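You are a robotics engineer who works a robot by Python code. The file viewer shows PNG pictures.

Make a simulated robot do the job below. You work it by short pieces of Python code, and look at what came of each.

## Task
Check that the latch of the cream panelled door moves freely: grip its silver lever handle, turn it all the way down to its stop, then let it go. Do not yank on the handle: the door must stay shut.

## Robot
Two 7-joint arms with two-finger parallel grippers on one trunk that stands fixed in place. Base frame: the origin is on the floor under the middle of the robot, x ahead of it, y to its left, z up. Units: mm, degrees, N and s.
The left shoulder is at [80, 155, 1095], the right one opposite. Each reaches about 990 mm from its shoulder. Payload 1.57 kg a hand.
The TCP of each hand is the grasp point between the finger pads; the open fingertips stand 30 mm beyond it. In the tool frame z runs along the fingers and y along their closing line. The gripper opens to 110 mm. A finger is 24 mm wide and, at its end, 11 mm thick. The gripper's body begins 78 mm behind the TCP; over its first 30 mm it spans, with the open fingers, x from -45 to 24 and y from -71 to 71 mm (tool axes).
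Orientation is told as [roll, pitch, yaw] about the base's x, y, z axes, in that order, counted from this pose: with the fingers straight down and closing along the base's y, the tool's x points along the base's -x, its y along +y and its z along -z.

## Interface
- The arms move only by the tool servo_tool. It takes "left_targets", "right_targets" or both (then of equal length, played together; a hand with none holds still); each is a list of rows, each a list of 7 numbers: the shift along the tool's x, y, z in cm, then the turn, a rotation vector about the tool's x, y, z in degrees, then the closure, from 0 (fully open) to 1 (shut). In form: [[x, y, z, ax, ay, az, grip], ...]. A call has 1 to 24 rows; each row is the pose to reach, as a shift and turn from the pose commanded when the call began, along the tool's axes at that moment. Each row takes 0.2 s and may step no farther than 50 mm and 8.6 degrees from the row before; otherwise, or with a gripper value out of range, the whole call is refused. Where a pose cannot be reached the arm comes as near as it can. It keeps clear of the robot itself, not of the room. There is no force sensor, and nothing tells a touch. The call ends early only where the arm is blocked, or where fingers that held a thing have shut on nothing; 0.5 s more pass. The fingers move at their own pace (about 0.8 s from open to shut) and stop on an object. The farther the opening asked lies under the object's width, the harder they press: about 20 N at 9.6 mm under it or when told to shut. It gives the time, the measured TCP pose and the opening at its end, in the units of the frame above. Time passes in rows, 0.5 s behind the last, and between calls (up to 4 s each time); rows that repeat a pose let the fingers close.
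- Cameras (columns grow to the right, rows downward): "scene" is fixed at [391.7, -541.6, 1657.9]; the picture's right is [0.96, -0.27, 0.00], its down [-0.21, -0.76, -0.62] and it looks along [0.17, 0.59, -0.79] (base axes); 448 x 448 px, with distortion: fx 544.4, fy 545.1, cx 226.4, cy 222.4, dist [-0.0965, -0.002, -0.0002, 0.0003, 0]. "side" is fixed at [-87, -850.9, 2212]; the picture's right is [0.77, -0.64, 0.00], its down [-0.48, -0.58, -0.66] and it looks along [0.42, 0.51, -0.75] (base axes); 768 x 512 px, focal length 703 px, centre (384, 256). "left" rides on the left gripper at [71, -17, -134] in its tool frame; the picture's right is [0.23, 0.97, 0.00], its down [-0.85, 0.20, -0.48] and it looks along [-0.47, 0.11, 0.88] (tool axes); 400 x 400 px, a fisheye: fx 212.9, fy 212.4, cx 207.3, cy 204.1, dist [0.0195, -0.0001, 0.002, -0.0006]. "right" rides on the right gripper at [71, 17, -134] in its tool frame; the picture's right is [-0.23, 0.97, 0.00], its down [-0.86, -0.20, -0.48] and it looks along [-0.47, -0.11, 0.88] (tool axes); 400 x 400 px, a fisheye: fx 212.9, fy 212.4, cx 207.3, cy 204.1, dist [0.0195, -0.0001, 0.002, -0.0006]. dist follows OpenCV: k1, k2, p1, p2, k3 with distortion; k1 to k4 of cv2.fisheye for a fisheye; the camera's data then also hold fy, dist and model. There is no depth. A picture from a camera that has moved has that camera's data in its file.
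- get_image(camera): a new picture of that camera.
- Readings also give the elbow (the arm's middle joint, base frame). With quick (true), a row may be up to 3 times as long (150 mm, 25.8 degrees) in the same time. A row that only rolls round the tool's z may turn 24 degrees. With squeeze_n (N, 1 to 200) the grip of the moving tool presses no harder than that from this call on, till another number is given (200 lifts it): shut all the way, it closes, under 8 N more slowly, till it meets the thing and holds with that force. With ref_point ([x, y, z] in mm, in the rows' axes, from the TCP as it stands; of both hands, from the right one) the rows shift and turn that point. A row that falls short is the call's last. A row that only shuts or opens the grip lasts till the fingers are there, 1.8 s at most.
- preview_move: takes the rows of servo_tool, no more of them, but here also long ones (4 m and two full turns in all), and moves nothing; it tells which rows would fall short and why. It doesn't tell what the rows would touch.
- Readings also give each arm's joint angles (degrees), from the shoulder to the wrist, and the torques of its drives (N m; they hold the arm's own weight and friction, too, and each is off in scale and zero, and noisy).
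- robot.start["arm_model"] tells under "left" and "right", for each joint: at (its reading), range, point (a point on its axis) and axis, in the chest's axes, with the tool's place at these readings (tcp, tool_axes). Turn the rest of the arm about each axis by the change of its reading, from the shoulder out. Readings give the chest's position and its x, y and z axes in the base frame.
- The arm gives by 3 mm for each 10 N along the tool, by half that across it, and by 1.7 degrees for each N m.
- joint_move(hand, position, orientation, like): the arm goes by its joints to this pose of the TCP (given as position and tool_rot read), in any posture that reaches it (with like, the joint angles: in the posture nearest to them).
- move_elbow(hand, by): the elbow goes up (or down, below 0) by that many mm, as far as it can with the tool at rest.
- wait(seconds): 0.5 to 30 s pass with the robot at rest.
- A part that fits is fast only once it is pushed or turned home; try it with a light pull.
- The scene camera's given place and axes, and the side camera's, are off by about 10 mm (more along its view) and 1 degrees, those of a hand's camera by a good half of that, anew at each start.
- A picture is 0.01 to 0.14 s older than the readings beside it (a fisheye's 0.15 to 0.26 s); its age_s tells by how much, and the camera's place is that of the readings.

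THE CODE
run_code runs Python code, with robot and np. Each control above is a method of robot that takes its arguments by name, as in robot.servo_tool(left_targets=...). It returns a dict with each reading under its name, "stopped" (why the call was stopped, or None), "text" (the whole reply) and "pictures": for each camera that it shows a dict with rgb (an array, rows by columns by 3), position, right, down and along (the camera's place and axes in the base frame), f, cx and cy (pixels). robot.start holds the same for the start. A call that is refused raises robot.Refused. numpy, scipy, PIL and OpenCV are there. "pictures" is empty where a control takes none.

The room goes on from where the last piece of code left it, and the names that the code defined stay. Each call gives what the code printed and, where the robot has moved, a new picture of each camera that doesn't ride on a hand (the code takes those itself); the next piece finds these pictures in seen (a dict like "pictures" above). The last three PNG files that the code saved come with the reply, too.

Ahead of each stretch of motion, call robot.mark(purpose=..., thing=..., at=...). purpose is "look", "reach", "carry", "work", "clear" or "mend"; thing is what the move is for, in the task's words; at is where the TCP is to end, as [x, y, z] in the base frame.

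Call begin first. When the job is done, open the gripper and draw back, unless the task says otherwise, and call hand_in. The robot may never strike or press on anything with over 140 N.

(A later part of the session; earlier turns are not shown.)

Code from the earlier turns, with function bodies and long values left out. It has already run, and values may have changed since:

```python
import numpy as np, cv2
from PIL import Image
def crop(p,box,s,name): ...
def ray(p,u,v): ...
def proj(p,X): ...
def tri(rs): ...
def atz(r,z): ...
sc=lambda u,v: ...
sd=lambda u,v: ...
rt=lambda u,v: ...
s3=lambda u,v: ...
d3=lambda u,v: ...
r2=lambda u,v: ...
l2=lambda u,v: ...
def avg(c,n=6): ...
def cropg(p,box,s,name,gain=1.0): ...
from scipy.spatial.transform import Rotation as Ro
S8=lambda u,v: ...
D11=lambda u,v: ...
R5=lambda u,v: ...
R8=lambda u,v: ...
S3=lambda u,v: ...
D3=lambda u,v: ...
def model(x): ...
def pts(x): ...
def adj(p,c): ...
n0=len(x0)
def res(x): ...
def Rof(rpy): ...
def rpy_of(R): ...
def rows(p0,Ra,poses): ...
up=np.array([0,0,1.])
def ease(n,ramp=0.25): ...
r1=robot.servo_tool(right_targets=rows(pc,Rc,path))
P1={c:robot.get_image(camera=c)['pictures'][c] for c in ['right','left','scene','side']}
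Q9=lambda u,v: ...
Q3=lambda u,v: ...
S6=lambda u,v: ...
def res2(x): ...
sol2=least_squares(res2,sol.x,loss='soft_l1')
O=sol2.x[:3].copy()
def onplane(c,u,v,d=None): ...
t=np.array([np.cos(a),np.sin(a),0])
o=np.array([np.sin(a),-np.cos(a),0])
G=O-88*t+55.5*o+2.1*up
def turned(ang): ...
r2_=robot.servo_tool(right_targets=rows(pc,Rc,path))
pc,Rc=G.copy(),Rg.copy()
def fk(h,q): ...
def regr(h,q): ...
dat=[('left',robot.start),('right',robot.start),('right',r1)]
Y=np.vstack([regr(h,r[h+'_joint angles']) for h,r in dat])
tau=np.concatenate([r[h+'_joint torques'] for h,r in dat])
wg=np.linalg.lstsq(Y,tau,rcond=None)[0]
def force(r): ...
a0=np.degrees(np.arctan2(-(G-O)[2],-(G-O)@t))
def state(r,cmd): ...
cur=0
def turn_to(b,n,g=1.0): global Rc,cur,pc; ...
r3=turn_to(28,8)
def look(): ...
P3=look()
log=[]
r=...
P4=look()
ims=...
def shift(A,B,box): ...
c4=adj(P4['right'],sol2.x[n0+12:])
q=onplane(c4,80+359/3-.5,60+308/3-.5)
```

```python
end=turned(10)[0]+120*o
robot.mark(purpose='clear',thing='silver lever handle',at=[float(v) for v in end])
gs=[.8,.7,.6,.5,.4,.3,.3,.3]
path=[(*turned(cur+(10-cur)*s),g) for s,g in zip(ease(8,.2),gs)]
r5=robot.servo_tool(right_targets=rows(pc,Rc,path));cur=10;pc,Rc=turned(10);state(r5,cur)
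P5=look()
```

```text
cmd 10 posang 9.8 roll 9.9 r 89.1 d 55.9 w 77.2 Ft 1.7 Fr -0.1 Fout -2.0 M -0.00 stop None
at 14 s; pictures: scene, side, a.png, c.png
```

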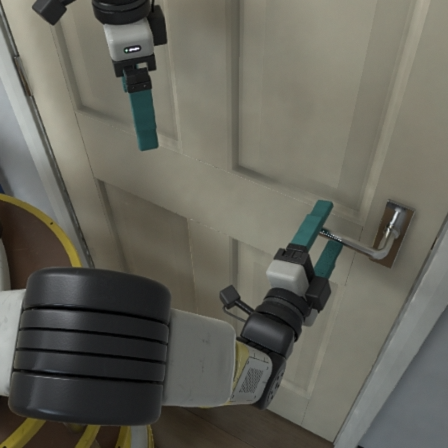

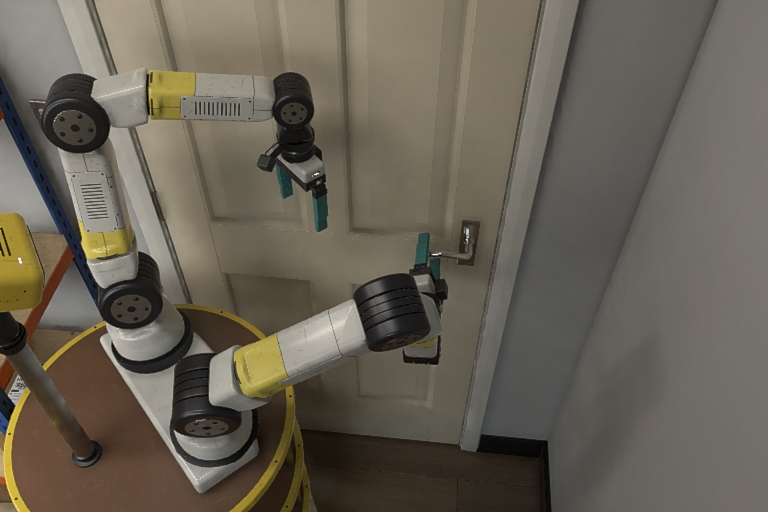

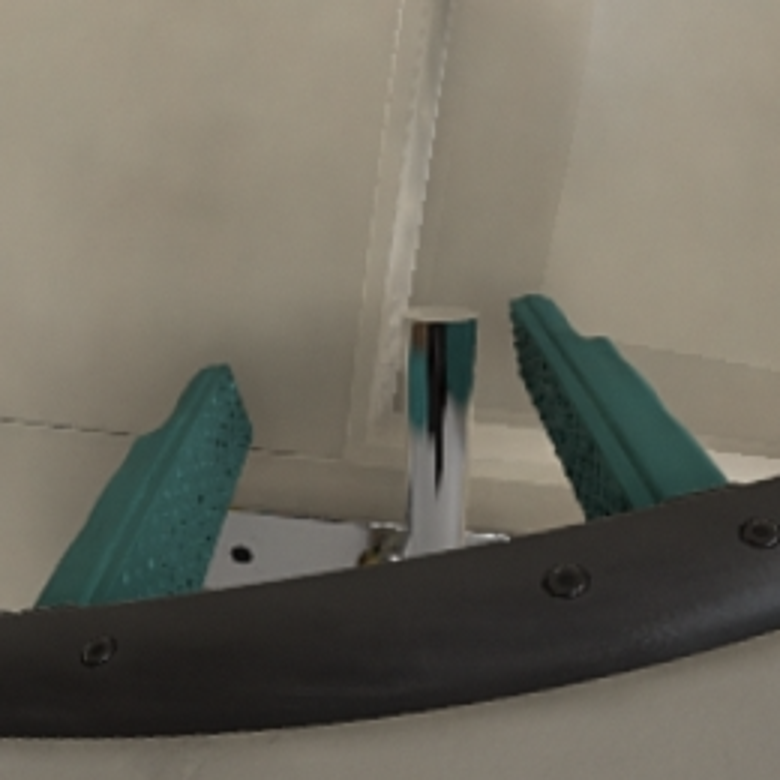

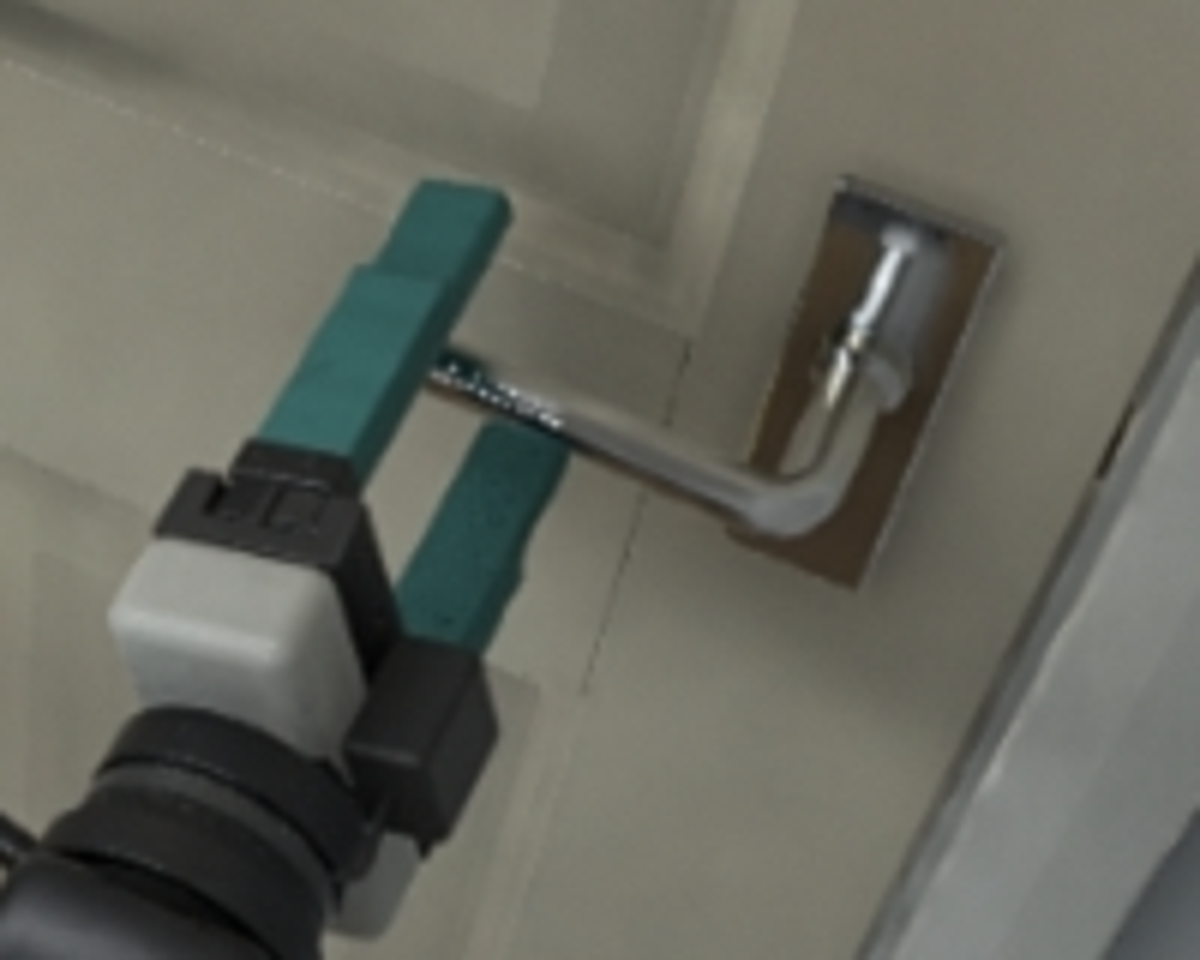

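```python
path=[(pc+(end-pc)*s,Rc,0.3*(1-min(1,s))) for s in ease(7,.3)]
rw=rows(pc,Rc,path);pv=robot.preview_move(right_targets=rw);print(pv['text'])
if 'every row' in pv['text']:
    robot.mark(purpose='clear',thing='silver lever handle',at=[float(v) for v in end])
    r6=robot.servo_tool(right_targets=rw);print(r6['text'])
    P6=look();print(shift(P1,P6,(402,195,425,245)),shift(P1,P6,(300,218,325,234)))
```

```text
every row is in reach
time: 15.4
left_position: [431.8, 35.0, 1218.2]
left_tool_rot: [0.1, 0.2, -0.1]
left_gripper_width: 110.3
left_joint angles: [-20.7, 0.9, 6.0, 103.3, -8.4, 80.1, 28.5]
left_joint torques: [-2.46, -8.43, 1.22, -8.33, 0.1, -0.01, -0.01]
left_elbow: [120.2, 198.9, 1485.1]
right_position: [577.6, -186.7, 1007.6]
right_tool_rot: [90.0, -18.9, -44.9]
right_gripper_width: 108.0
right_joint angles: [43.2, 39.8, 11.3, 128.9, 98.0, 74.5, -104.7]
right_joint torques: [-3.32, -17.17, 3.96, -2.84, -0.01, 1.36, 0.07]
right_elbow: [287.3, -382.9, 1340.1]
right joints allow a turn about the tool's z of: [270.0, -70.0]
chest position: [83.3, -1.3, 1093.6]
chest axes: [[1.0, 0.0001, -0.0026], [-0.0001, 1.0, 0.0008], [0.0026, -0.0008, 1.0]]
[ 0.021 -0.039] [-0.044 -0.008]
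at 15 s; pictures: scene, side, a.png, c.png
```

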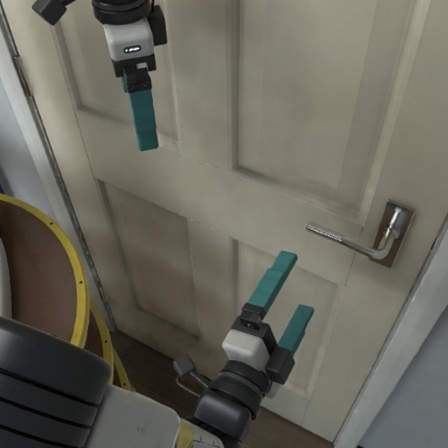

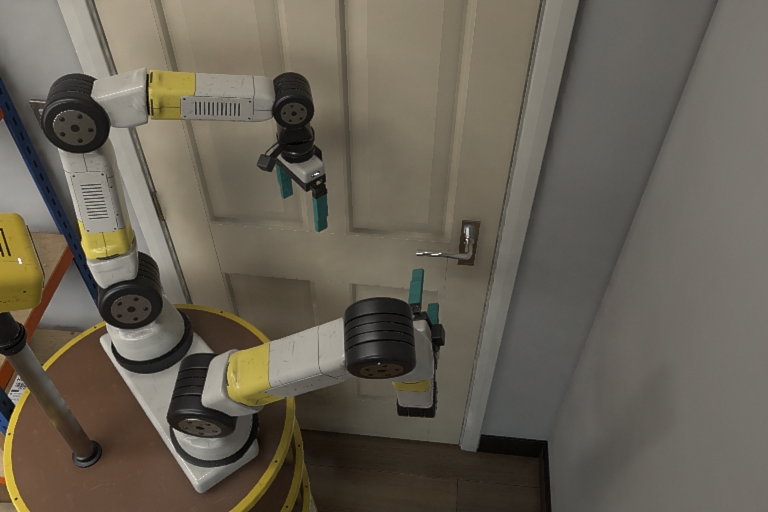

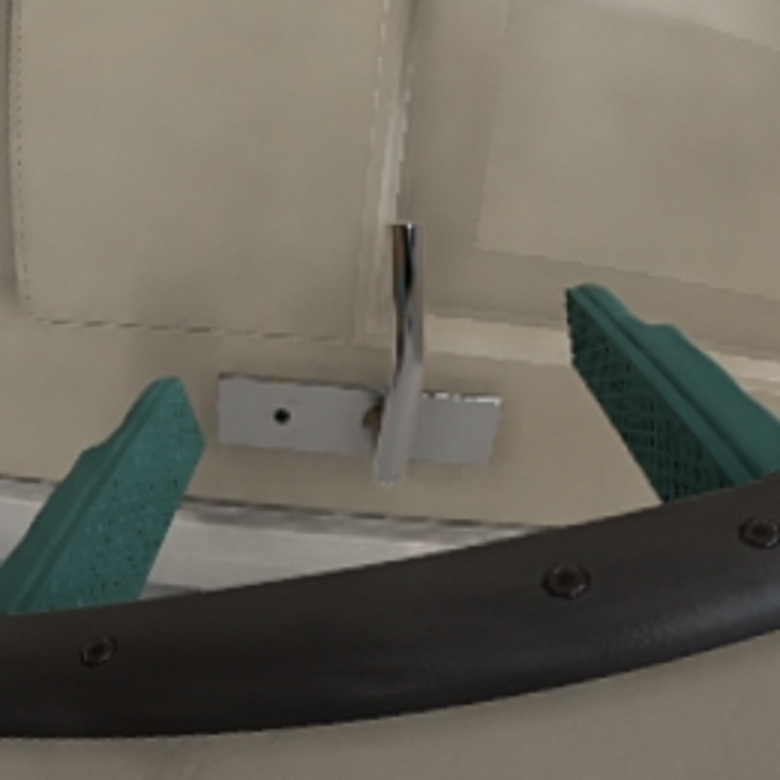

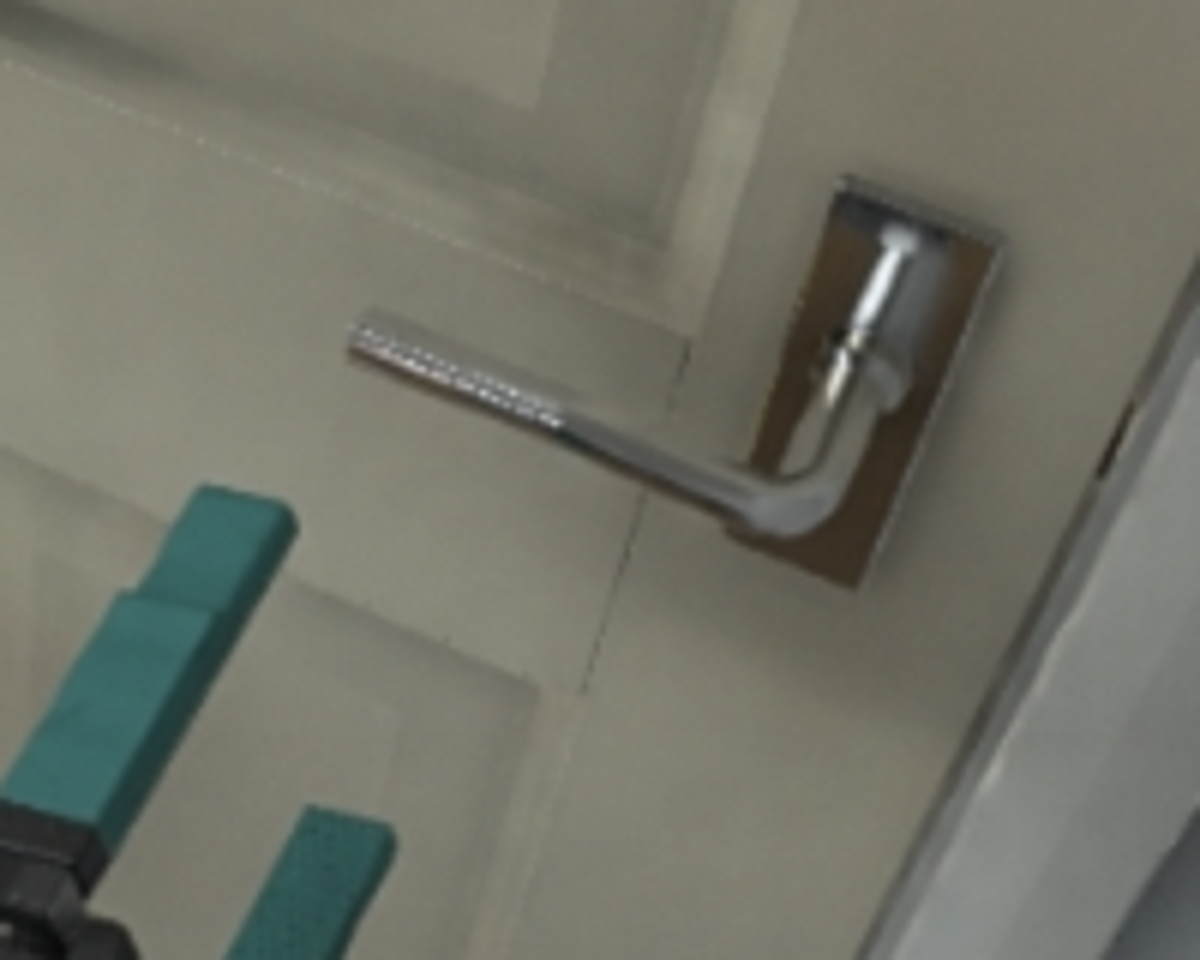

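Request:
hand_in()

```text
Handed in.
```

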